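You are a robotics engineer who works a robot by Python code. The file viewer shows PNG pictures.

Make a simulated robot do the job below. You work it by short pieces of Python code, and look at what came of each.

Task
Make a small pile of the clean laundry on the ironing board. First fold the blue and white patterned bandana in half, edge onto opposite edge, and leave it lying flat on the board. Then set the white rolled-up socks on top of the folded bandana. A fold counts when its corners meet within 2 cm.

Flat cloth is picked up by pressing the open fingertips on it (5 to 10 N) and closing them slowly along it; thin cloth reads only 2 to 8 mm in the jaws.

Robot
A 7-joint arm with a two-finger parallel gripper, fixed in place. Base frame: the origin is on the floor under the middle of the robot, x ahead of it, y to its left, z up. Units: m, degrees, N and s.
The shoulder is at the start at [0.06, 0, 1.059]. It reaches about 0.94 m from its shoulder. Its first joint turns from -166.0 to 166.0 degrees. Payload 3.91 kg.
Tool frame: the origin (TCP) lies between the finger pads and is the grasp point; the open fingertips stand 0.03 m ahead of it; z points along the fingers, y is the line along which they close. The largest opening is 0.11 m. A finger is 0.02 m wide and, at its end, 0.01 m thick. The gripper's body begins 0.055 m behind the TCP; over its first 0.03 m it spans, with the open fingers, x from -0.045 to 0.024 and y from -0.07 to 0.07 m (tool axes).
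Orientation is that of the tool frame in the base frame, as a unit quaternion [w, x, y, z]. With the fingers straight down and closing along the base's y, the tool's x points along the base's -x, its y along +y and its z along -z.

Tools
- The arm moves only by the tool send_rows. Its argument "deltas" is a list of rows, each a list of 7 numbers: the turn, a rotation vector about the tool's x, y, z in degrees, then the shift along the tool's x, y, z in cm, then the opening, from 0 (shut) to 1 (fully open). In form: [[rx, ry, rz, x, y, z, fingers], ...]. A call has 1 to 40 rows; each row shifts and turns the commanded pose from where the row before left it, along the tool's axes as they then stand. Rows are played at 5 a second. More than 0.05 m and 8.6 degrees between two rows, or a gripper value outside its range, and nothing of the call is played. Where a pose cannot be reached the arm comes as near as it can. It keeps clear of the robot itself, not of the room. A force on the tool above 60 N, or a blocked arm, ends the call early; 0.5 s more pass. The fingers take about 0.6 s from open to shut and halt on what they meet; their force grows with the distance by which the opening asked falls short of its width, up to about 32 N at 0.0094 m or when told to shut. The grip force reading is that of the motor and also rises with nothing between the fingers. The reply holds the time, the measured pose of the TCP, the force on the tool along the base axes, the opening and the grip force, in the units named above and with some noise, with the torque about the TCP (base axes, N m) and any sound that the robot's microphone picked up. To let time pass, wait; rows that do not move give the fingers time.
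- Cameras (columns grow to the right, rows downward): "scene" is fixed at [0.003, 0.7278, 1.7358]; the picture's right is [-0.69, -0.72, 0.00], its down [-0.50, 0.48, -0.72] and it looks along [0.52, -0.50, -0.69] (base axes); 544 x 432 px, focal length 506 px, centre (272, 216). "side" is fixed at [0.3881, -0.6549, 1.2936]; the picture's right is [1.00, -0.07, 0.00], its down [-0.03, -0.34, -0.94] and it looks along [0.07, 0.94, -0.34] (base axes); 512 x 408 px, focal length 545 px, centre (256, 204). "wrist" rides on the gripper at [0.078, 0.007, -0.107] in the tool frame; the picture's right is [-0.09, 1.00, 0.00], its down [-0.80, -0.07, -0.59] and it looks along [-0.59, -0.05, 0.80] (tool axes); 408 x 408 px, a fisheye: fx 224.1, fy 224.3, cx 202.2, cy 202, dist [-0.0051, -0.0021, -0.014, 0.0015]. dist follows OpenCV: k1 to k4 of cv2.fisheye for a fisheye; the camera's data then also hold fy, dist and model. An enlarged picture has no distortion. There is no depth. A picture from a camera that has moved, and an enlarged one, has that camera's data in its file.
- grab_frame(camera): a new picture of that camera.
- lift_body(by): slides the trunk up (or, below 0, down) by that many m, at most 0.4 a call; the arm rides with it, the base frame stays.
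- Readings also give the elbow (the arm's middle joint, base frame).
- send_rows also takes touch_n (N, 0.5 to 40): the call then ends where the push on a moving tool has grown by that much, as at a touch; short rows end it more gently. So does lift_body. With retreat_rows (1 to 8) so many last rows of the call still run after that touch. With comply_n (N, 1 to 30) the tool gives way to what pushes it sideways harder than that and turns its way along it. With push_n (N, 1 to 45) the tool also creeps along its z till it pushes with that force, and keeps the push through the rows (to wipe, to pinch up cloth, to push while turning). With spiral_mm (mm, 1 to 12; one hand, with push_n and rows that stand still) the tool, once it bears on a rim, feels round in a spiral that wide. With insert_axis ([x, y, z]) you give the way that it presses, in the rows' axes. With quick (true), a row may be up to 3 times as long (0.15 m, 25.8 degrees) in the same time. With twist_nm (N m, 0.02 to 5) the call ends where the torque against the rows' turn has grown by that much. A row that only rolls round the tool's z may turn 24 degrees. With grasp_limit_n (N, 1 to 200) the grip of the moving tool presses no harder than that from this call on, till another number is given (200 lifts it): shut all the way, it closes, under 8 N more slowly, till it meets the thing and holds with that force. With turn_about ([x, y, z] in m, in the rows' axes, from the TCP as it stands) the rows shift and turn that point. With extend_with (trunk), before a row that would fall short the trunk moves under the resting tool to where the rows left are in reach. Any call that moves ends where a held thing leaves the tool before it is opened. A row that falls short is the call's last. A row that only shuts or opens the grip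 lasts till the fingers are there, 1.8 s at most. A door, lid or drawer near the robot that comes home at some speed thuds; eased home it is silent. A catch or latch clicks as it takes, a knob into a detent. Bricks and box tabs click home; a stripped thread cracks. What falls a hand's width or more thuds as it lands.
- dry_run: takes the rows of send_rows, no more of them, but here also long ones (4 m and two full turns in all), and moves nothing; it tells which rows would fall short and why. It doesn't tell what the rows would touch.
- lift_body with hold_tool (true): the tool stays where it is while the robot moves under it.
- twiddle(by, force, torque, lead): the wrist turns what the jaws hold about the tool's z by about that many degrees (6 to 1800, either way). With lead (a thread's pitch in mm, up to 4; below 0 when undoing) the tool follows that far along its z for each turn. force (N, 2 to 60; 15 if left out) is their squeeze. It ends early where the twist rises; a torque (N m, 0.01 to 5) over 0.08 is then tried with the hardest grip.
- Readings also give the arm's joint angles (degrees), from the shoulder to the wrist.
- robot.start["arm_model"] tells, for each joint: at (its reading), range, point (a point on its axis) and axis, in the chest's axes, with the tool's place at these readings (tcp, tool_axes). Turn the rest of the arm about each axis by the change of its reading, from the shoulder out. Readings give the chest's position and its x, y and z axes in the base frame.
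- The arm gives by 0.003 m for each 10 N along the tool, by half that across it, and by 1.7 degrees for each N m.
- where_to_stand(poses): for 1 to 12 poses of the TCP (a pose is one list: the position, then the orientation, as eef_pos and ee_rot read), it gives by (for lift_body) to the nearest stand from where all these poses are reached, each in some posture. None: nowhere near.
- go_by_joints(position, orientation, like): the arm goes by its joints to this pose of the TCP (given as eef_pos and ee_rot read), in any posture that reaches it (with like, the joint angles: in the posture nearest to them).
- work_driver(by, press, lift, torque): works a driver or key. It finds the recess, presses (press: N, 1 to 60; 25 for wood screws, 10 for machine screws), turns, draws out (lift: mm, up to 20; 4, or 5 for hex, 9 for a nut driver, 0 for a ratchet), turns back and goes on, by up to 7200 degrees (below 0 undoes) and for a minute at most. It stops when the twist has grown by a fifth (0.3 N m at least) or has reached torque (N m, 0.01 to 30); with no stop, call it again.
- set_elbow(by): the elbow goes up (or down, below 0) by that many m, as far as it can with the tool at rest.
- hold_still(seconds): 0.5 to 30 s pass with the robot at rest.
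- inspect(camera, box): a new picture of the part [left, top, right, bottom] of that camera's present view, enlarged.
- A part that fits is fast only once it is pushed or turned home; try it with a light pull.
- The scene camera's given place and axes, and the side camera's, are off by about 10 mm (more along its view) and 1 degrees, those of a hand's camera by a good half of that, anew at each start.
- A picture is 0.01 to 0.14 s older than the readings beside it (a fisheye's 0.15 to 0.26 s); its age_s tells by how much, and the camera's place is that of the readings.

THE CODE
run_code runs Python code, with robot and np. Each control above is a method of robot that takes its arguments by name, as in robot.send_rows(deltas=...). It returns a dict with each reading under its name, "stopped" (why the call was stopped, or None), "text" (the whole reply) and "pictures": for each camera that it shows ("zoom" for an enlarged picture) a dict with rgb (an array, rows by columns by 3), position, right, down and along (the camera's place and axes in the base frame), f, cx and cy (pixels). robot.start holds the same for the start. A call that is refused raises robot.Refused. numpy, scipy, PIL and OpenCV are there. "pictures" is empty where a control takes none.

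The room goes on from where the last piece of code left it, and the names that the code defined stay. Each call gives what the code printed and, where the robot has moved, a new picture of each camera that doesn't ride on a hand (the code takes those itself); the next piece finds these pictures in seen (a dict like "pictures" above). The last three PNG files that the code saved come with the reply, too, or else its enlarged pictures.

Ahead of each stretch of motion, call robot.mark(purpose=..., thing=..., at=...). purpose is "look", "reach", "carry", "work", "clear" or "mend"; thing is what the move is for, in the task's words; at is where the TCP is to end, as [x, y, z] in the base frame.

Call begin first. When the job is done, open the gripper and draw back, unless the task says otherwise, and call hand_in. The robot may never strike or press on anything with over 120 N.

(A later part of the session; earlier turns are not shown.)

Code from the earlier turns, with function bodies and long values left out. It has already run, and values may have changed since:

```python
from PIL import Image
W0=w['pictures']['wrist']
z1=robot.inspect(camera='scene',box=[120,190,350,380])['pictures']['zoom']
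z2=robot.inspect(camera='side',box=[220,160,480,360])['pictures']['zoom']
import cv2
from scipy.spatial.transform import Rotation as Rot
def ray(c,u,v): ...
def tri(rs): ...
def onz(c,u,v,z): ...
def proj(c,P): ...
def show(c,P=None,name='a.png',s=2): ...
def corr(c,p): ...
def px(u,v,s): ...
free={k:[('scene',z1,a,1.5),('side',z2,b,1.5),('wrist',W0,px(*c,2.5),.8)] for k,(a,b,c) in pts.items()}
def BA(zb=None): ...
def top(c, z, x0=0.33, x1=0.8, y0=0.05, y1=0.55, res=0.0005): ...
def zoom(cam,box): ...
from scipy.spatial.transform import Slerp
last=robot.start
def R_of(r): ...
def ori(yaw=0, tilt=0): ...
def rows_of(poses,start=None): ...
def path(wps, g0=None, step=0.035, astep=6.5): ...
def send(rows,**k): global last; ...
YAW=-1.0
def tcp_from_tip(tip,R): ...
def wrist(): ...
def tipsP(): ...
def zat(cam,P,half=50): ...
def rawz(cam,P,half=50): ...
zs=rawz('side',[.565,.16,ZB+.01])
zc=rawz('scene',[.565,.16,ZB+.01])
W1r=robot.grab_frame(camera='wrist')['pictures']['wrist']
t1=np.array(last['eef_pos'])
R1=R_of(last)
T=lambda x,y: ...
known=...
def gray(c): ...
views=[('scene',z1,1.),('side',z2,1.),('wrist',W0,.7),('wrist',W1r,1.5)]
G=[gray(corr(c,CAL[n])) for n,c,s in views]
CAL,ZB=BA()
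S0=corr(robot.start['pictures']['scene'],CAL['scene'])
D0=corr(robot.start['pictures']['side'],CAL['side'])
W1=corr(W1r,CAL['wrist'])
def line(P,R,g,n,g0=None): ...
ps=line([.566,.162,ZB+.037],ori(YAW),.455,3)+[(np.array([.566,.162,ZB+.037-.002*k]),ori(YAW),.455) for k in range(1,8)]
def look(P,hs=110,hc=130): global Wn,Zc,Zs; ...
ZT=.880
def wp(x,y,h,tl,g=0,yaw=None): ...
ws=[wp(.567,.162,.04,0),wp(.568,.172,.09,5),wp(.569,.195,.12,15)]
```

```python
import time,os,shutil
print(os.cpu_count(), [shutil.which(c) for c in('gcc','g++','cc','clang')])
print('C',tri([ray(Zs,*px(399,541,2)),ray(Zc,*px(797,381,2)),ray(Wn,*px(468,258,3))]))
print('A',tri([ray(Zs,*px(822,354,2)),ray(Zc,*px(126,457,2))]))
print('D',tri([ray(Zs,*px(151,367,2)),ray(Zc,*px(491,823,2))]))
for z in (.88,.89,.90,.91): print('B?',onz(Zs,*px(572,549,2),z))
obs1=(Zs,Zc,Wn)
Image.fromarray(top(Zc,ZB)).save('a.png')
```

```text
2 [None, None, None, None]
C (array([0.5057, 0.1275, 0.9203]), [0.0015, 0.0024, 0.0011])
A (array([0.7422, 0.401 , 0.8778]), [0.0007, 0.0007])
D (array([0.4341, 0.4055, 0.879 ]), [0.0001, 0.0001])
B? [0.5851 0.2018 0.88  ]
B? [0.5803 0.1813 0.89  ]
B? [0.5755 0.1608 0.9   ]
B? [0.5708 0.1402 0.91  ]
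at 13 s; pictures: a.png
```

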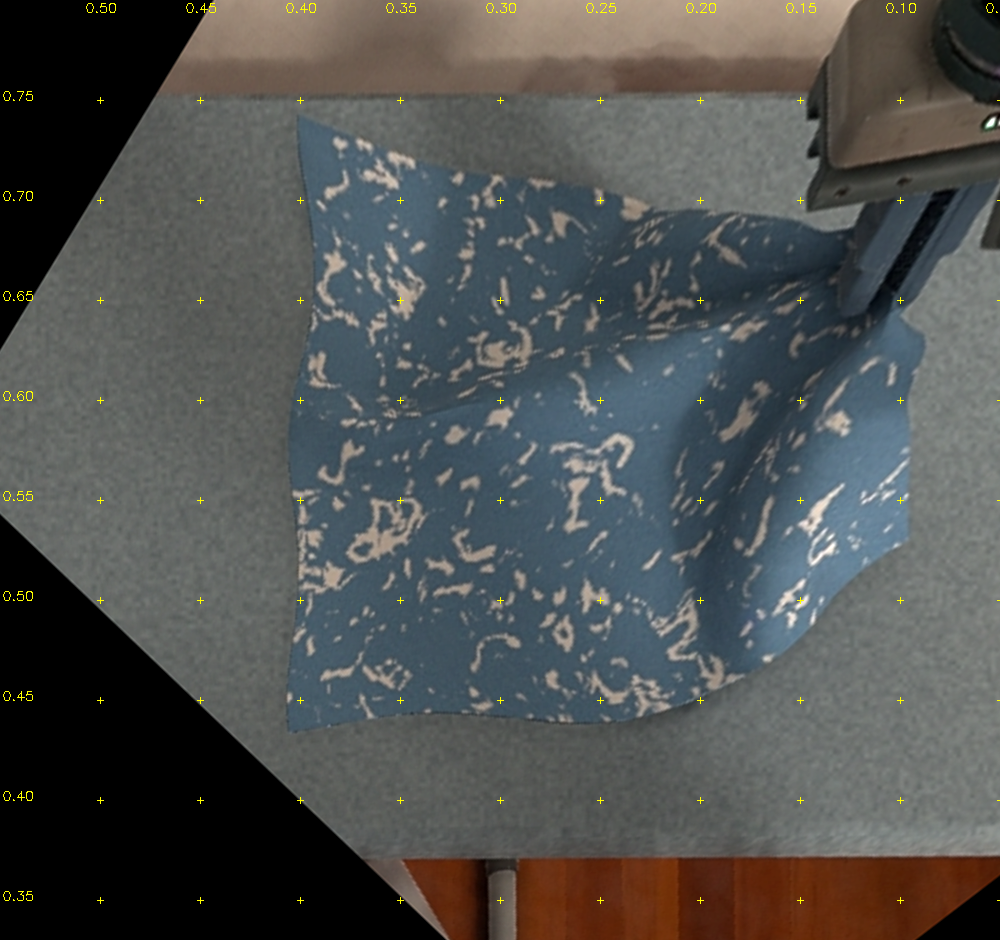

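```python
src='''
import numpy as np, scipy.sparse as sp, copy, cv2
from scipy.spatial import cKDTree
from scipy.spatial.transform import Rotation as Rot
from scipy.interpolate import PchipInterpolator
def cr(a,b): return np.stack([a[:,1]*b[:,2]-a[:,2]*b[:,1],a[:,2]*b[:,0]-a[:,0]*b[:,2],a[:,0]*b[:,1]-a[:,1]*b[:,0]],1)
def dt_(a,b): return np.einsum('ij,ij->i',a,b)
class Cloth:
    def __init__(s,N=13,Lg=.02,ks=30.,mu=.6,muc=.4,damp=3.,L=.306,alt=True):
        s.N=N;h=L/(N-1);s.h=h;s.mu=mu;s.muc=muc;s.damp=damp
        I,J=np.meshgrid(range(N),range(N),indexing='ij');s.ij=np.stack([I.ravel(),J.ravel()],1)
        s.x=np.stack([.567-L/2+I.ravel()*h,.135+J.ravel()*h,np.zeros(N*N)],1);s.v=0*s.x;s.X=s.x.copy()
        n=lambda i,j:i*N+j;E=[];K=[];T=[]
        for i in range(N):
            for j in range(N):
                if i<N-1:E.append((n(i,j),n(i+1,j)));K.append(600.)
                if j<N-1:E.append((n(i,j),n(i,j+1)));K.append(600.)
                if i<N-1 and j<N-1:
                    a,b,c,d=n(i,j),n(i+1,j),n(i+1,j+1),n(i,j+1)
                    if (alt is True and (i+j)%2) or alt==2: T+=[(a,b,c),(a,c,d)];E.append((a,c))
                    else: T+=[(a,b,d),(b,c,d)];E.append((b,d))
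                    K.append(ks)
        s.T=np.array(T);E=np.array(E);s.K=np.array(K);m=len(E)
        s.D=sp.csr_matrix((np.r_[-np.ones(m),np.ones(m)],(np.r_[range(m),range(m)],np.r_[E[:,0],E[:,1]])));s.DT=s.D.T.tocsr()
        s.l0=np.linalg.norm(s.D@s.x,axis=1);s.m=L*L/N/N
        ed={}
        for t in T:
            for k in range(3): ed.setdefault(tuple(sorted((t[k],t[(k+1)%3]))),[]).append(t[(k+2)%3])
        Q=np.zeros((N*N,N*N));x=s.x
        cot=lambda a,b:a@b/np.linalg.norm(np.cross(a,b))
        for (a,b),o in ed.items():
            if len(o)<2: continue
            c,d=o;e0=x[b]-x[a];c1=cot(e0,x[c]-x[a]);c2=cot(e0,x[d]-x[a]);c3=cot(-e0,x[c]-x[b]);c4=cot(-e0,x[d]-x[b])
            k=np.array([c3+c4,c1+c2,-c1-c3,-c2-c4]);Q[np.ix_([a,b,c,d],[a,b,c,d])]+=np.outer(k,k)/(h*h)
        s.Q=sp.csr_matrix(Q*9.81*Lg**3);s.pin=np.zeros(0,int);s.off=np.zeros((0,3));s.pose=None;s.dt=5e-4
        s.tij=s.ij[s.T].mean(1);s.sg=np.zeros((N*N,len(T)))
    def pairs(s):
        c=s.x[s.T].mean(1);M=cKDTree(s.x).sparse_distance_matrix(cKDTree(c),s.h*.9,output_type='ndarray')
        i,t=M['i'],M['j'];k=np.abs(s.ij[i]-s.tij[t]).max(1)>1.5;i,t=i[k],t[k]
        if not len(i): s.C=None;return
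        a,b,c=(s.x[s.T[t,k]] for k in range(3));n=cr(b-a,c-a);A=np.linalg.norm(n,axis=1);n/=A[:,None];p=s.x[i]
        w0=dt_(cr(b-p,c-p),n)/A;w1=dt_(cr(c-p,a-p),n)/A;w=np.stack([w0,w1,1-w0-w1],1);d=dt_(p-a,n)
        k=(w.min(1)>-.1)&(abs(d)<.008)
        old=s.sg[i,t];sg=np.where((old!=0)&(abs(d)<.003),old,np.sign(d));s.sg[:]=0;s.sg[i[k],t[k]]=sg[k]
        if not k.any(): s.C=None;return
        i,t,w=i[k],t[k],w[k];s.n=n[k]*sg[k,None];m=len(i)
        s.C=sp.csr_matrix((np.c_[np.ones(m),-w].ravel(),np.c_[i,s.T[t]].ravel(),np.arange(m+1)*4),shape=(m,len(s.x)));s.CT=s.C.T
    def run(s,pins):
        dt=s.dt;x=s.x;v=s.v
        for k,P in enumerate(pins):
            if k%8==0:s.pairs()
            d=s.D@x;l=np.sqrt(dt_(d,d));d/=l[:,None]
            f=-(s.DT@(d*(s.K*(l-s.l0)+.05*dt_(s.D@v,d))[:,None]))-s.Q@(x+.01*v)
            if s.C is not None:
                g=dt_(s.C@x,s.n);u=s.C@v;un=dt_(u,s.n);fn=np.where(g<.003,np.maximum(40*(.003-g)-.03*un,0),0)
                ut=u-un[:,None]*s.n;f+=s.CT@(fn[:,None]*s.n-ut*np.minimum(.12,s.muc*fn/(np.sqrt(dt_(ut,ut))+1e-9))[:,None])
            v+=f*(dt/s.m);v[:,2]-=9.81*dt;v*=1-s.damp*dt
            j=np.maximum(-x[:,2]/dt-v[:,2],0);v[:,2]+=j
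            v[:,:2]*=np.maximum(0,1-s.mu*j/(np.hypot(v[:,0],v[:,1])+1e-12))[:,None]
            if len(s.pin): v[s.pin]=(P-x[s.pin])/dt
            x+=v*dt
    def pinch(s,ids,ctr,offs,T=.6):
        s.pin=np.array(ids);s.off=np.array(offs,float);s.pose=np.r_[ctr,0,0.];n=int(T/s.dt)
        a=s.x[s.pin].copy();b=np.array(ctr)+s.off;u=np.linspace(0,1,n)[:,None,None];P=a+(b-a)*u
        P[:,:,2]=(a+(b-a)*np.sqrt(1-(1-u)**2))[:,:,2];s.run(P)
    def play(s,W):
        R=(Rot.from_euler('z',W[:,4:5],degrees=True)*Rot.from_euler('x',-W[:,3:4],degrees=True)).as_matrix()
        s.run(W[:,None,:3]+np.einsum('nij,pj->npi',R,s.off));s.pose=W[-1].copy()
    def move(s,wps,T):
        W=np.vstack([s.pose]+[np.r_[w,0][:5] for w in wps]);d=np.diff(W,axis=0)
        t=np.r_[0,np.cumsum(np.maximum(np.linalg.norm(d[:,:3],axis=1),abs(d[:,3:]).max(1)*.001)+1e-4)]
        u=np.linspace(0,1,int(T/s.dt));s.play(PchipInterpolator(t,W)((3*u*u-2*u**3)*t[-1]))
    def wait(s,T): s.run([s.x[s.pin].copy()]*int(T/s.dt))
    def release(s,T=.8): s.pin=np.zeros(0,int);s.wait(T)
    def corners(s): N=s.N;return dict(C=s.x[0],D=s.x[N-1],B=s.x[N*(N-1)],A=s.x[-1])
    def copy(s): return copy.deepcopy(s)
'''
open('mycloth.py','w').write(src);exec(src)
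def draw(s,c,scale=1,bg=False):
    H,W=c['rgb'].shape[:2];im=(c['rgb'].copy() if bg else np.full((H,W,3),110,np.uint8));X=s.x+[0,0,ZB]
    uv=proj(c,X);P=X[s.T];n=np.cross(P[:,1]-P[:,0],P[:,2]-P[:,0]);n/=np.linalg.norm(n,axis=1)[:,None];v=c['position']-P.mean(1);d=np.linalg.norm(v,axis=1);q=dt_(n,v)/d
    for t in np.argsort(-d+3*P[:,:,2].mean(1).clip(0,ZB+.01)):
        col=(np.array([70,130,220]) if q[t]>0 else np.array([230,150,70]))*(.5+.5*abs(q[t]))
        pp=np.round(uv[s.T[t]]).astype(np.int32);cv2.fillConvexPoly(im,pp,col.tolist());cv2.polylines(im,[pp],True,(col*.7).tolist())
    return cv2.resize(im,(int(340*scale),int(270*scale)),interpolation=cv2.INTER_AREA)
def start_state(**k):
    s=Cloth(**k);N=s.N;m=N//2*N;s.x[:,2]+=np.random.RandomState(0).rand(N*N)*3e-4
    s.pinch([m,m+1,m+2],[.567,.162,0],[[0,-.006,0],[0,0,s.h*.97],[0,.006,0]])
    s.move([(.567,.162,.04,0),(.568,.172,.09,5),(.569,.195,.117,15)],1.5);s.wait(.4);return s
t0=time.time();ims=[np.vstack([cv2.resize(c['rgb'],(340,270)) for c in obs1])];SS={}
for Lg,ks in((.015,3),(.02,3),(.027,3),(.015,100),(.02,100),(.027,100),(.02,.5)):
    s=start_state(Lg=Lg,ks=ks);SS[Lg,ks]=s;print(Lg,ks,s.corners(),time.time()-t0)
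    ims.append(np.vstack([draw(s,c) for c in obs1]))
Image.fromarray(np.hstack(ims[:4])).save('a.png');Image.fromarray(np.hstack(ims[4:])).save('b.png')
```

```text
0.015 3 {'C': array([0.5245, 0.1643, 0.    ]), 'D': array([0.4146, 0.4201, 0.    ]), 'B': array([0.6103, 0.1562, 0.    ]), 'A': array([0.7193, 0.4197, 0.    ])} 0.5524017810821533
0.02 3 {'C': array([ 0.5219,  0.1592, -0.    ]), 'D': array([ 0.4144,  0.4221, -0.    ]), 'B': array([0.617 , 0.1586, 0.    ]), 'A': array([0.7191, 0.4244, 0.    ])} 1.1008987426757812
0.027 3 {'C': array([ 0.5157,  0.1578, -0.    ]), 'D': array([0.4151, 0.4239, 0.    ]), 'B': array([0.6225, 0.1577, 0.    ]), 'A': array([0.7185, 0.426 , 0.    ])} 1.650707483291626
0.015 100 {'C': array([0.5541, 0.1588, 0.0026]), 'D': array([0.414 , 0.3838, 0.    ]), 'B': array([0.5843, 0.1597, 0.0025]), 'A': array([0.7197, 0.3868, 0.    ])} 2.217240810394287
0.02 100 {'C': array([0.5382, 0.1647, 0.0047]), 'D': array([0.413 , 0.3927, 0.    ]), 'B': array([0.5988, 0.1642, 0.0043]), 'A': array([0.7205, 0.3948, 0.    ])} 2.7627060413360596
0.027 100 {'C': array([0.5498, 0.1551, 0.0033]), 'D': array([0.4134, 0.3951, 0.    ]), 'B': array([0.5903, 0.1538, 0.0036]), 'A': array([0.7199, 0.398 , 0.    ])} 3.3498358726501465
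0.02 0.5 {'C': array([0.5019, 0.1627, 0.    ]), 'D': array([0.4195, 0.4391, 0.    ]), 'B': array([0.6358, 0.162 , 0.    ]), 'A': array([0.7146, 0.4395, 0.    ])} 3.8821351528167725
at 13 s; pictures: a.png, b.png
```

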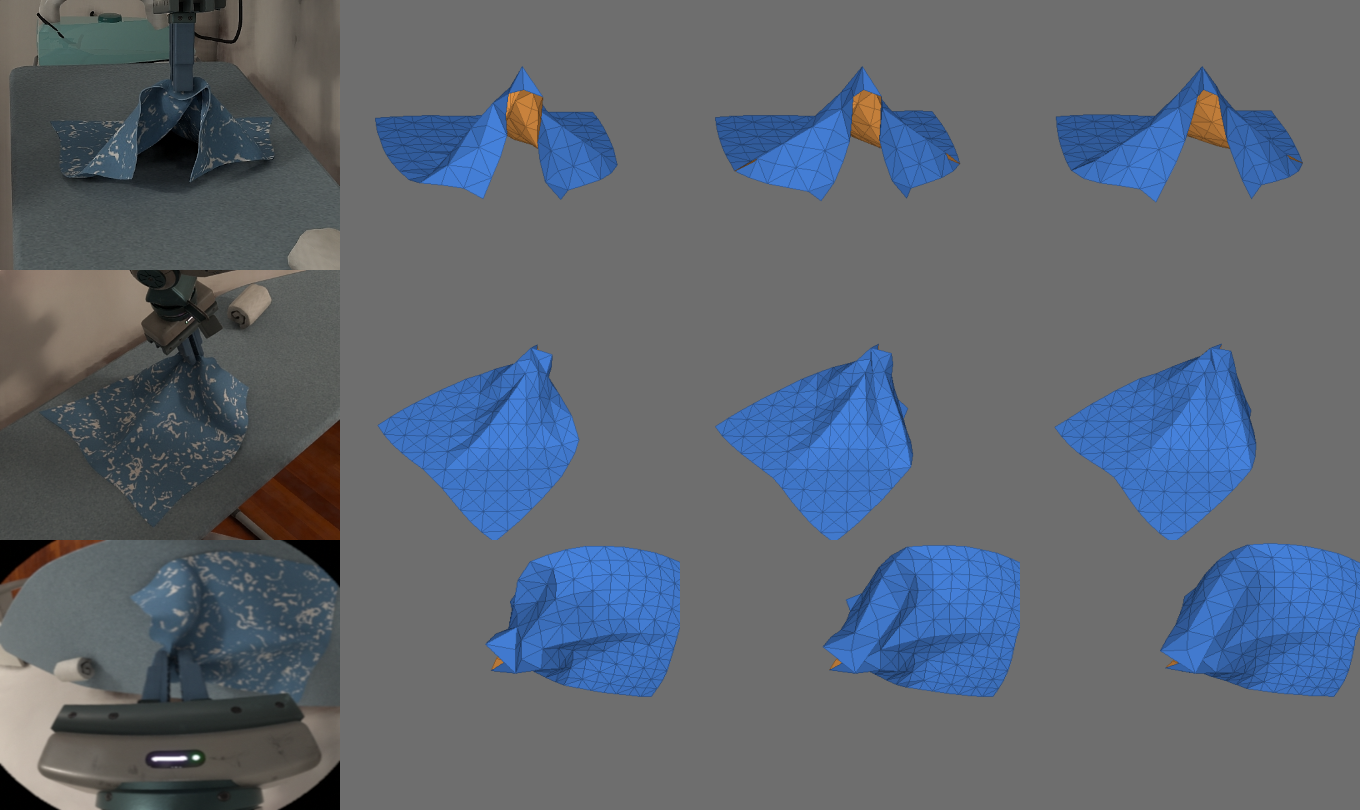

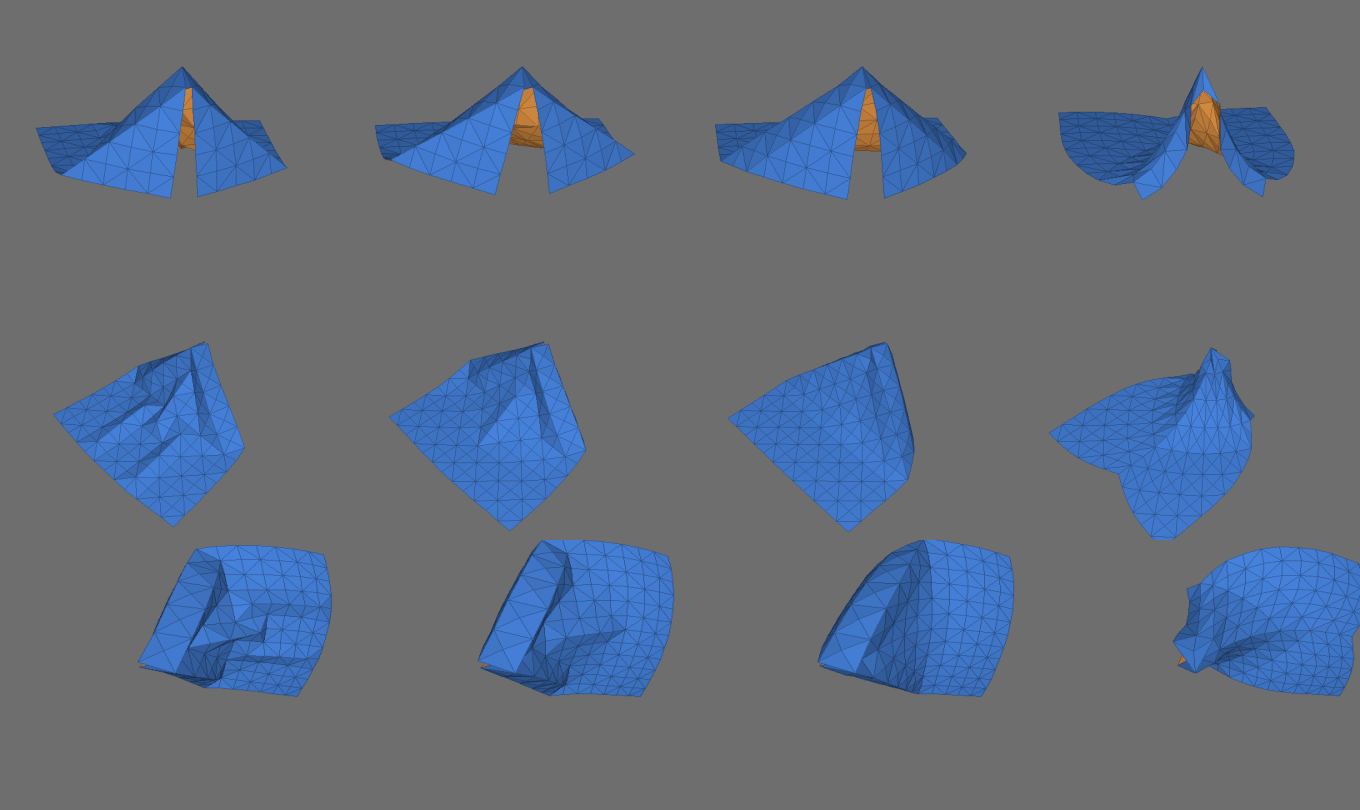

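```python
def start_state(var=0,**k):
    s=Cloth(**k);N=s.N;m=N//2*N;h=s.h;s.x[:,2]+=np.random.RandomState(0).rand(N*N)*3e-4
    s.x[:]=Rot.from_euler('z',-2,degrees=True).apply(s.x-[.567,.135,0])+[.567,.135,0]
    s.x[:,0]+=.03*(s.x[:,1]-.135)
    if var==0: ids=[m,m+1,m+2];of=[[0,-.006,0],[0,0,h*.97],[0,.006,0]]
    if var==1: ids=[m,m+2,m-N,m+N];of=[[0,-.012,0],[0,.012,0],[-h*.8,-.012,h*.6],[h*.8,-.012,h*.6]]
    if var==2: ids=[m,m+2,m+1];of=[[0,-.012,0],[0,.012,0],[h*.9,0,0]]
    if var==3: ids=[m,m+2,m-N,m+N,m+2-N,m+2+N];of=[[0,-.012,0],[0,.015,0],[-h*.8,-.012,h*.6],[h*.8,-.012,h*.6],[-h*.8,.018,h*.6],[h*.8,.018,h*.6]]
    s.pinch(ids,[.567,.162,0],of);s.pinched=s.x.copy()
    s.move([(.567,.162,.04,0),(.568,.172,.09,5),(.569,.195,.117,15)],1.5);s.wait(.4);return s
Zs1,Zc1,Wn1=obs1
def edge_pts(s,which):
    N=s.N;G=s.x.reshape(N,N,3)+[0,0,ZB];e={'near':G[:,0],'far':G[:,-1],'xl':G[0],'xh':G[-1]}[which]
    u=np.linspace(0,N-1,80);return np.stack([np.interp(u,range(N),e[:,k]) for k in range(3)],1)
eo=[('near',Zs1,(425,290)),('near',Zs1,(413,430)),('near',Zs1,(630,290)),('near',Zs1,(600,420)),('xl',Zs1,(240,527)),('xl',Zs1,(182,500)),('xl',Zs1,(182,430)),('xh',Zs1,(690,492)),('xh',Zs1,(826,478)),('xh',Zs1,(812,410)),
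('xl',Zc1,(795,490)),('xl',Zc1,(740,610)),('xl',Zc1,(600,700)),('far',Zc1,(300,630)),('xh',Zc1,(400,348)),('xl',Wn1,(635,90)),('xl',Wn1,(800,52))]
def score(s):
    c=s.corners();e=[np.linalg.norm(c['C']-[.5057,.1275,.041])*2,np.linalg.norm(c['A']-[.742,.401,0]),np.linalg.norm(c['D']-[.434,.4055,0])]
    p,d=ray(Zs1,*px(572,549,2));e.append(2*np.linalg.norm(np.cross(c['B']+[0,0,ZB]-p,d)))
    for w,cam,uv in eo:
        p,d=ray(cam,*px(*uv,3 if cam is Wn1 else 2));e.append(np.linalg.norm(np.cross(edge_pts(s,w)-p,d),axis=1).min())
    return float(np.sqrt(np.mean(np.square(e))))
rs=np.random.RandomState(1);fits=[];t0=time.time()
while time.time()-t0<80:
    k=dict(var=int(rs.randint(4)),N=int(rs.choice([9,11,13])),Lg=round(rs.uniform(.015,.04),4),ks=round(float(np.exp(rs.uniform(1,6))),1),mu=round(rs.uniform(.3,1),2),alt=[True,False,2][rs.randint(3)])
    s=start_state(**k);fits.append((score(s),k,s))
fits.sort(key=lambda f:f[0])
for f in fits[:14]: print(round(f[0],4),f[1],f[2].corners()['C'])
ims=[np.vstack([cv2.resize(c['rgb'],(340,270)) for c in obs1])]+[np.vstack([draw(f[2],c) for c in obs1]) for f in fits[:7]]
Image.fromarray(np.hstack(ims[:4])).save('a.png');Image.fromarray(np.hstack(ims[4:])).save('b.png')
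ims=[]
for f in fits[:5]:
    s=f[2].copy();col=[]
    s.move([(.574,.26,.125,30),(.58,.32,.09,40)],1.2);col.append(draw(s,Zc1));s.move([(.585,.355,.02,45)],.8);col.append(draw(s,Zc1));s.release();col.append(draw(s,Zc1));ims.append(np.vstack(col))
Image.fromarray(np.hstack(ims)).save('c.png')
```

```text
0.0124 {'var': 0, 'N': 13, 'Lg': 0.0262, 'ks': 49.0, 'mu': 0.59, 'alt': 2} [0.4964 0.1256 0.0385]
0.0132 {'var': 3, 'N': 11, 'Lg': 0.024, 'ks': 9.0, 'mu': 0.32, 'alt': 2} [0.5071 0.1268 0.0388]
0.0151 {'var': 0, 'N': 9, 'Lg': 0.0282, 'ks': 5.4, 'mu': 0.55, 'alt': 2} [0.5077 0.1247 0.031 ]
0.0156 {'var': 1, 'N': 13, 'Lg': 0.0196, 'ks': 4.1, 'mu': 0.33, 'alt': 2} [0.5049 0.1377 0.0259]
0.0163 {'var': 0, 'N': 11, 'Lg': 0.0287, 'ks': 9.4, 'mu': 0.31, 'alt': 2} [0.5008 0.1175 0.0361]
0.0168 {'var': 0, 'N': 9, 'Lg': 0.0266, 'ks': 5.1, 'mu': 0.52, 'alt': 2} [0.5157 0.1288 0.0257]
0.0171 {'var': 3, 'N': 13, 'Lg': 0.0243, 'ks': 3.5, 'mu': 0.82, 'alt': 2} [0.5018 0.1434 0.0254]
0.0173 {'var': 1, 'N': 13, 'Lg': 0.024, 'ks': 10.7, 'mu': 0.35, 'alt': 2} [0.4771 0.1307 0.0469]
0.0189 {'var': 0, 'N': 13, 'Lg': 0.0239, 'ks': 19.8, 'mu': 0.9, 'alt': 2} [0.5202 0.1414 0.0159]
0.0206 {'var': 1, 'N': 13, 'Lg': 0.0186, 'ks': 4.0, 'mu': 0.31, 'alt': True} [0.5185 0.1341 0.0242]
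0.0225 {'var': 3, 'N': 13, 'Lg': 0.0299, 'ks': 10.8, 'mu': 0.34, 'alt': True} [0.523  0.1418 0.0218]
0.0229 {'var': 0, 'N': 11, 'Lg': 0.0197, 'ks': 15.3, 'mu': 0.58, 'alt': 2} [0.5308 0.1476 0.0151]
0.0237 {'var': 1, 'N': 13, 'Lg': 0.0157, 'ks': 3.8, 'mu': 0.56, 'alt': True} [0.5133 0.1473 0.0188]
0.0255 {'var': 0, 'N': 9, 'Lg': 0.0377, 'ks': 10.9, 'mu': 0.87, 'alt': True} [0.528  0.132  0.0191]
at 13 s; pictures: a.png, b.png, c.png
```

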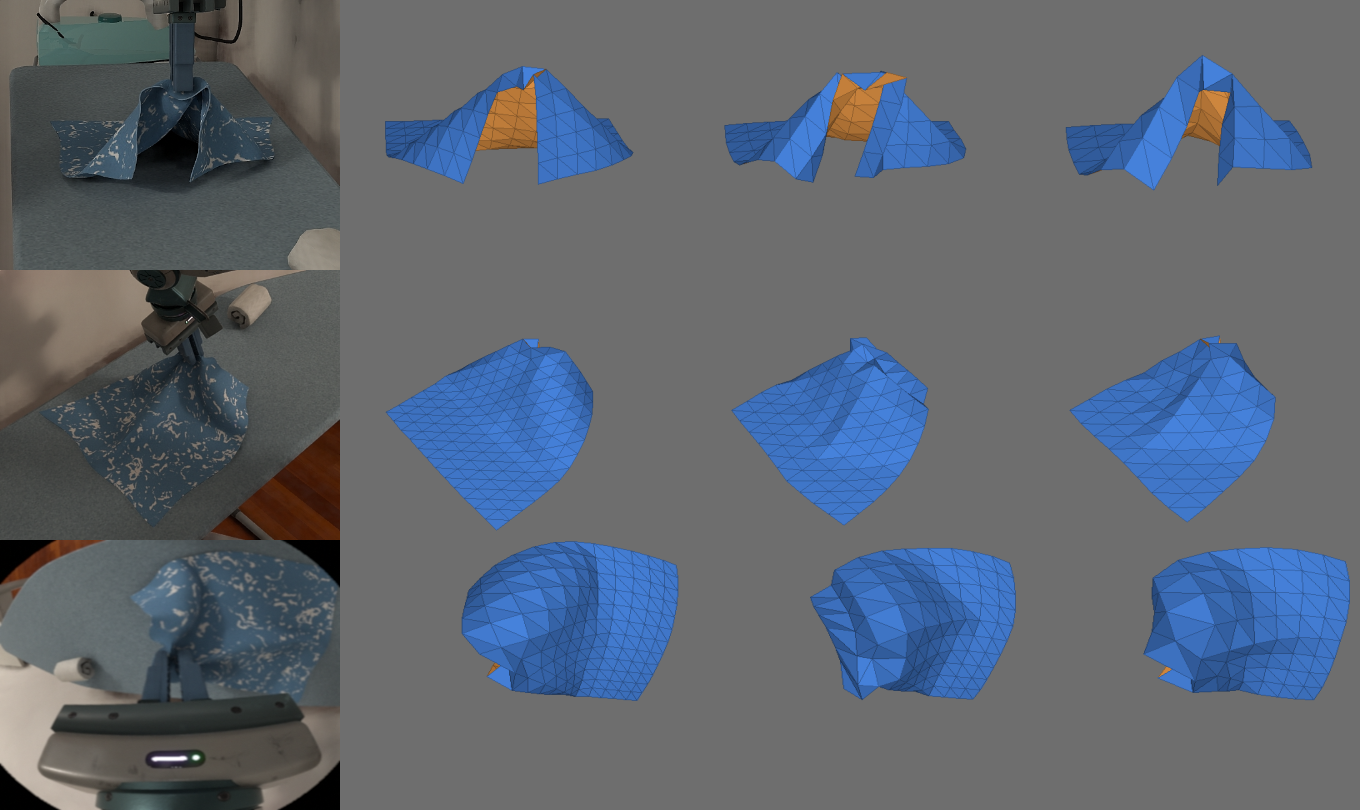

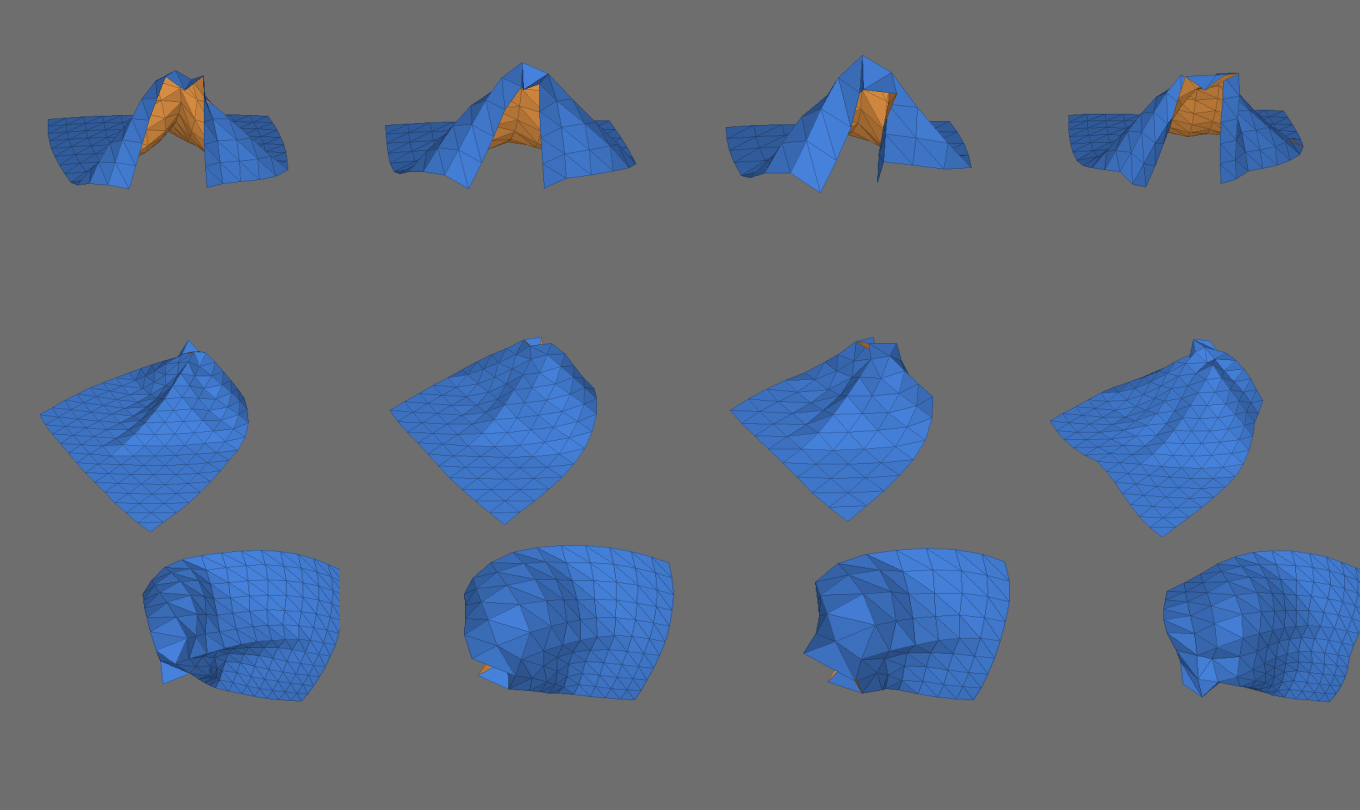

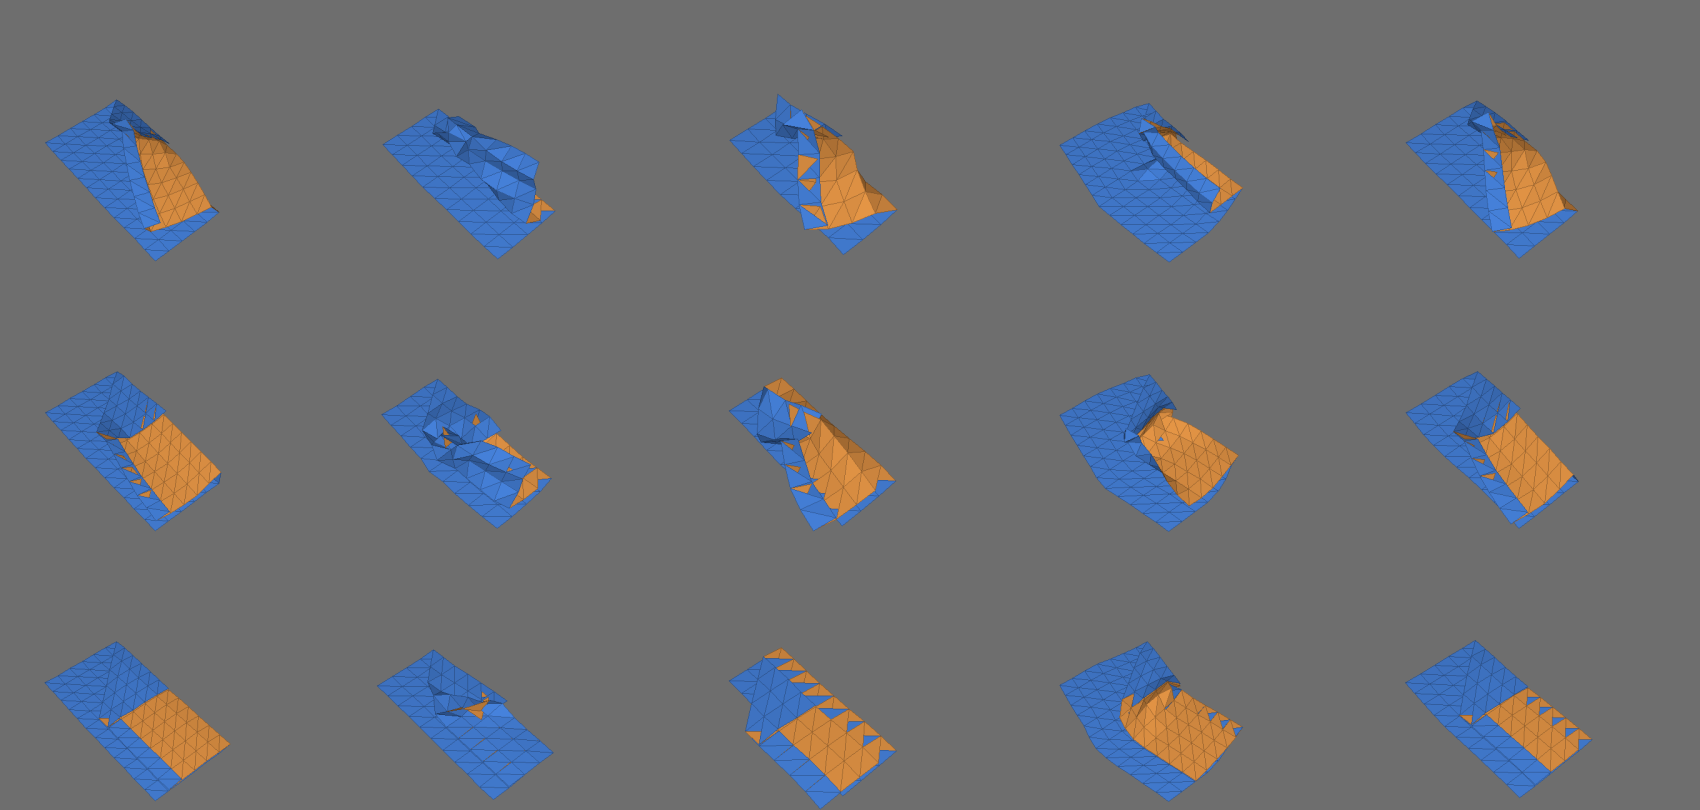

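```python
Zs0=zat('side',[.57,.27,ZB],110);Zc0=zat('scene',[.57,.27,ZB],130)
pc={k:onz(Zs0,*px(*uv,2),ZB)-[0,0,ZB] for k,uv in dict(C=(201,579),B=(917,565),D=(162,279),A=(800,264)).items()};print(pc)
eo0=[('near',Zs0,(440,515)),('near',Zs0,(680,518)),('xl',Zs0,(185,462)),('xl',Zc0,(835,490)),('xl',Zc0,(810,537))]
def score2(s):
    a=score(s);x=s.x;s.x=s.pinched;c=s.corners();e=[np.linalg.norm(c[k]-pc[k]) for k in pc]
    for w,cam,uv in eo0:
        p,d=ray(cam,*px(*uv,2));e.append(np.linalg.norm(np.cross(edge_pts(s,w)-p,d),axis=1).min())
    s.x=x;return a+.4*float(np.sqrt(np.mean(np.square(e))))
def start2(var=0,a=0,gap=.012,z0=0,**k):
    s=Cloth(**k);N=s.N;m=N//2*N;h=s.h;s.x[:,2]+=np.random.RandomState(0).rand(N*N)*3e-4
    s.x[:]=Rot.from_euler('z',-2,degrees=True).apply(s.x-[.567,.135,0])+[.567,.137,0]
    s.x[:,0]+=.02*(s.x[:,1]-.135)
    r=np.sqrt(h*h-gap*gap)
    ids=[m,m+1,m+2];of=[[0,-gap,0],[r*np.sin(a),0,r*np.cos(a)],[0,gap,0]]
    if var>=1: ids+=[m-N,m+N];of+=[[-h*.88,-gap,h*.45],[h*.88,-gap,h*.45]]
    if var==2: ids.pop(1);of.pop(1)
    s.pinch(ids,[.567,.162,0],of);s.pinched=s.x.copy()
    s.move([(.567,.162,.04,0),(.568,.172,.09,5),(.569,.195,.115,15)],1.5);s.wait(.4);return s
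fits2=[];t0=time.time()
while time.time()-t0<150:
    k=dict(var=int(rs.randint(3)),a=round(rs.uniform(-1.4,1.4),2),gap=round(rs.uniform(.005,.016),4),N=int(rs.choice([11,13,13])),Lg=round(rs.uniform(.012,.028),4),ks=round(float(np.exp(rs.uniform(1.5,6.3))),1),mu=round(rs.uniform(.3,1),2),alt=[2,2,2,False][rs.randint(4)])
    s=start2(**k);fits2.append((score2(s),k,s))
fits2.sort(key=lambda f:f[0])
for f in fits2[:14]: print(round(f[0],4),f[1],f[2].corners()['C'])
ims=[np.vstack([cv2.resize(c['rgb'],(340,270)) for c in obs1])]+[np.vstack([draw(f[2],c) for c in obs1]) for f in fits2[:4]]
Image.fromarray(np.hstack(ims)).save('a.png')
z=zat('side',[.569,.195,.97],50);z['rgb']=np.clip(255*(z['rgb']/255)**.7,0,255).astype(np.uint8);show(z,None,'b.png')
z=zat('scene',[.569,.195,.97],50);z['rgb']=np.clip(255*(z['rgb']/255)**.7,0,255).astype(np.uint8);show(z,None,'c.png')
```

```text
{'C': array([0.4348, 0.1332, 0.    ]), 'B': array([0.6908, 0.1251, 0.    ]), 'D': array([0.436 , 0.4279, 0.    ]), 'A': array([0.7351, 0.4255, 0.    ])}
0.0185 {'var': 1, 'a': -0.41, 'gap': 0.0082, 'N': 13, 'Lg': 0.0146, 'ks': 11.8, 'mu': 0.77, 'alt': 2} [0.5059 0.1125 0.0394]
0.0188 {'var': 0, 'a': -0.18, 'gap': 0.007, 'N': 13, 'Lg': 0.0257, 'ks': 81.6, 'mu': 0.88, 'alt': 2} [0.4934 0.1271 0.0311]
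0.0202 {'var': 1, 'a': -0.44, 'gap': 0.0136, 'N': 11, 'Lg': 0.0175, 'ks': 9.0, 'mu': 0.8, 'alt': 2} [0.4898 0.1106 0.0513]
0.0205 {'var': 0, 'a': -1.05, 'gap': 0.0064, 'N': 13, 'Lg': 0.0217, 'ks': 177.8, 'mu': 0.65, 'alt': 2} [0.5078 0.1284 0.032 ]
0.0205 {'var': 0, 'a': -0.45, 'gap': 0.0111, 'N': 11, 'Lg': 0.024, 'ks': 34.8, 'mu': 0.96, 'alt': 2} [0.4939 0.1275 0.0218]
0.021 {'var': 1, 'a': -0.77, 'gap': 0.0157, 'N': 13, 'Lg': 0.0192, 'ks': 82.8, 'mu': 0.68, 'alt': 2} [0.5059 0.1415 0.0313]
0.0211 {'var': 2, 'a': -0.51, 'gap': 0.0121, 'N': 13, 'Lg': 0.0215, 'ks': 14.1, 'mu': 0.39, 'alt': 2} [0.5012 0.1443 0.0288]
0.0217 {'var': 2, 'a': -0.99, 'gap': 0.0116, 'N': 11, 'Lg': 0.0189, 'ks': 6.9, 'mu': 0.72, 'alt': 2} [0.4825 0.1348 0.039 ]
0.0226 {'var': 0, 'a': -1.08, 'gap': 0.0095, 'N': 13, 'Lg': 0.0273, 'ks': 43.6, 'mu': 0.49, 'alt': 2} [0.489  0.1172 0.0279]
0.0226 {'var': 2, 'a': 0.51, 'gap': 0.0107, 'N': 13, 'Lg': 0.0209, 'ks': 9.9, 'mu': 0.42, 'alt': 2} [0.4944 0.147  0.0263]
0.0235 {'var': 0, 'a': -0.3, 'gap': 0.0137, 'N': 13, 'Lg': 0.0137, 'ks': 92.2, 'mu': 0.49, 'alt': 2} [0.5014 0.1454 0.0151]
0.0237 {'var': 0, 'a': -0.17, 'gap': 0.0138, 'N': 13, 'Lg': 0.0262, 'ks': 28.0, 'mu': 0.61, 'alt': 2} [0.4973 0.1334 0.0182]
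0.024 {'var': 0, 'a': -0.23, 'gap': 0.0053, 'N': 11, 'Lg': 0.019, 'ks': 28.7, 'mu': 0.46, 'alt': 2} [0.5064 0.1439 0.0203]
0.0241 {'var': 1, 'a': -0.21, 'gap': 0.0072, 'N': 13, 'Lg': 0.0152, 'ks': 16.6, 'mu': 0.72, 'alt': 2} [0.5058 0.1618 0.027 ]
at 13 s; pictures: a.png, b.png, c.png
```

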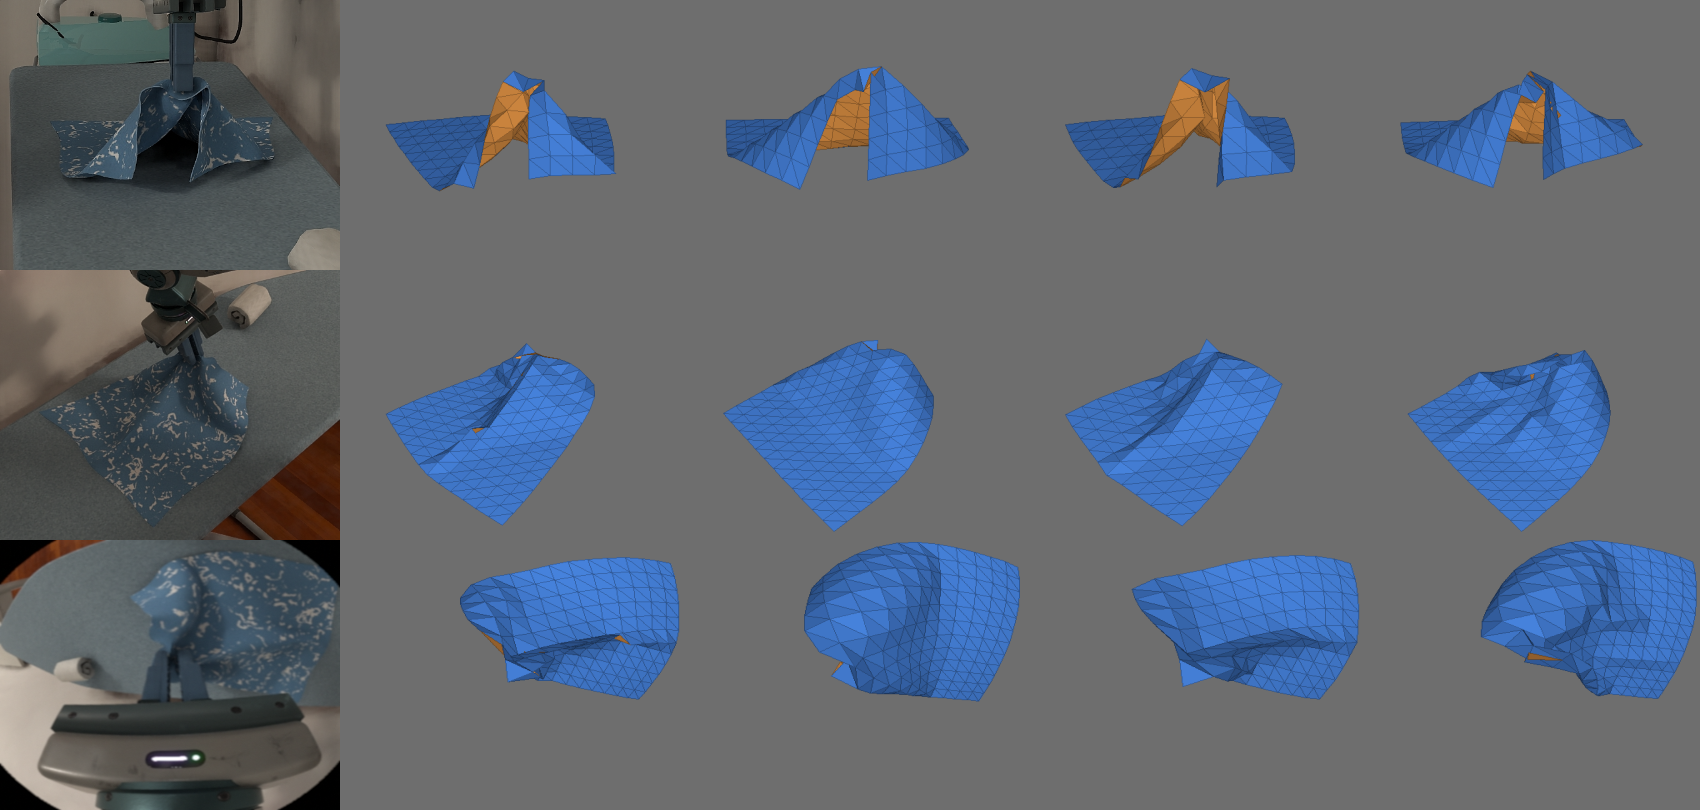

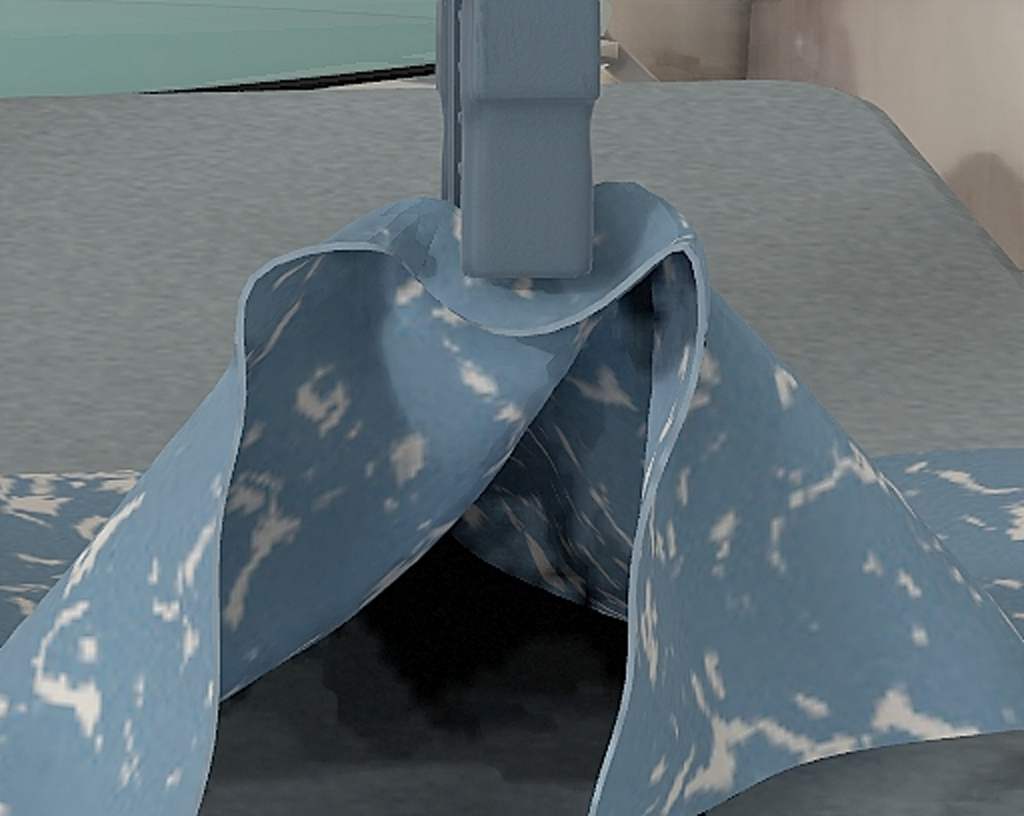

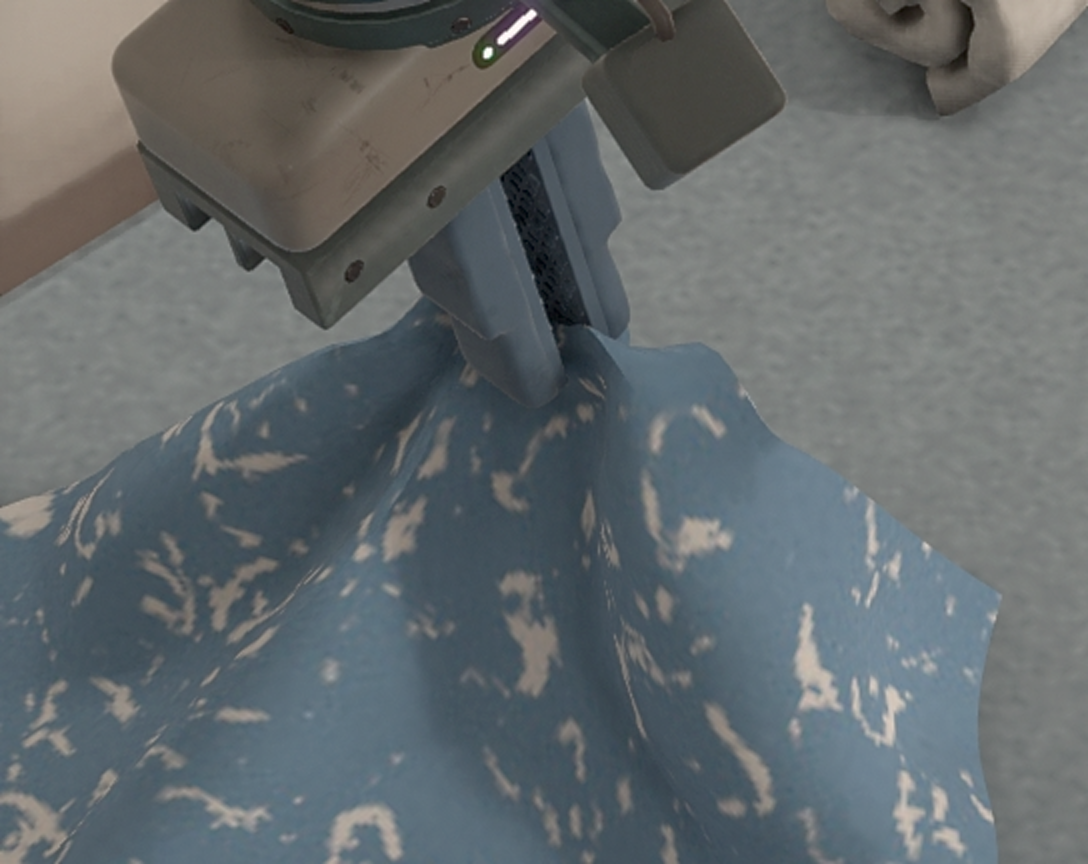

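```python
ens=[fits2[i][2] for i in (0,1,3,5,6,10,12)]+[fits[9][2]]
def topdraw(s,sz=190):
    im=np.full((sz,sz,3),110,np.uint8);sc=sz/.44
    uv=np.stack([(.53-s.x[:,1])*sc,(.80-s.x[:,0])*sc],1);P=s.x[s.T];n=np.cross(P[:,1]-P[:,0],P[:,2]-P[:,0]);q=n[:,2]/np.linalg.norm(n,axis=1)
    for t in np.argsort(P[:,:,2].mean(1)):
        col=(np.array([70,130,220]) if q[t]>0 else np.array([230,150,70]))*(.5+.5*abs(q[t]))
        if q[t]>0 and s.tij[t,1]<s.N/2-.5: col=np.array([70,200,120])*(.5+.5*abs(q[t]))
        pp=np.round(uv[s.T[t]]).astype(np.int32);cv2.fillConvexPoly(im,pp,col.tolist());cv2.polylines(im,[pp],True,(col*.8).tolist())
    return im
def trial(s,segs):
    s=s.copy()
    for w,T in segs:
        if w is None: s.wait(T)
        else: s.move(w,T)
    s.wait(.2);s.release(.6);c=s.corners();return s,(np.linalg.norm(c['C']-c['D']),np.linalg.norm(c['A']-c['B']))
E=(.585,.365,.02,42)
TR={'plain':[([(.574,.26,.125,30),(.58,.32,.09,40),E],1.8)],
'high':[([(.574,.27,.18,30),(.585,.35,.18,40),(.585,.37,.10,40),E],2.5)],
'low':[([(.574,.25,.06,35),(.58,.32,.04,45),E],1.8)],
'quick':[([(.574,.27,.125,30),(.58,.34,.09,40),E],.5)],
'quick2':[([(.585,.365,.11,42)],.38),([E],.3)],
'over':[([(.574,.3,.13,30),(.585,.42,.10,25),(.585,.42,.06,25)],2),([E],1)],
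'yaw+':[([(.574,.26,.125,30,30),(.58,.32,.09,40,50),(.585,.36,.04,42,40),E],2.2)],
'x+':[([(.62,.25,.11,30),(.65,.30,.06,40),(.62,.35,.03,40),E],2.2)],
'x-':[([(.53,.26,.11,30),(.52,.33,.07,40),(.55,.36,.04,40),E],2.2)],
'down':[([(.57,.2,.08,50),(.57,.22,.025,55),(.58,.3,.025,50),E],2.2)]}
def batch(TR,ens):
    rows=[]
    for n,sg in TR.items():
        r=[trial(s,sg) for s in ens];print(n,[tuple(int(100*v) for v in e) for _,e in r])
        im=np.hstack([topdraw(s) for s,_ in r]);cv2.putText(im,n,(2,14),0,.5,(255,255,255));rows.append(im)
    Image.fromarray(np.vstack(rows[:5])).save('a.png')
    if len(rows)>5: Image.fromarray(np.vstack(rows[5:])).save('b.png')
batch(TR,ens)
```

```text
plain [(5, 17), (0, 22), (9, 20), (6, 14), (5, 21), (9, 13), (6, 20), (19, 19)]
high [(9, 13), (10, 7), (13, 13), (10, 9), (10, 19), (8, 16), (3, 13), (18, 15)]
low [(3, 14), (5, 22), (5, 15), (10, 20), (5, 21), (11, 22), (6, 21), (10, 10)]
quick [(7, 15), (0, 22), (4, 21), (5, 10), (5, 20), (11, 19), (11, 17), (20, 13)]
quick2 [(13, 12), (10, 15), (6, 18), (5, 12), (10, 18), (12, 20), (12, 14), (18, 16)]
over [(11, 14), (10, 15), (5, 20), (10, 13), (10, 14), (1, 17), (0, 21), (13, 14)]
yaw+ [(11, 18), (10, 10), (17, 11), (6, 11), (5, 21), (14, 20), (6, 19), (18, 18)]
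x+ [(9, 17), (7, 21), (9, 15), (5, 14), (5, 21), (14, 17), (11, 14), (21, 10)]
x- [(8, 18), (3, 24), (9, 20), (6, 10), (1, 21), (1, 22), (12, 25), (10, 15)]
down [(5, 16), (5, 21), (20, 23), (7, 16), (5, 21), (25, 28), (6, 21), (15, 24)]
at 13 s; pictures: a.png, b.png
```

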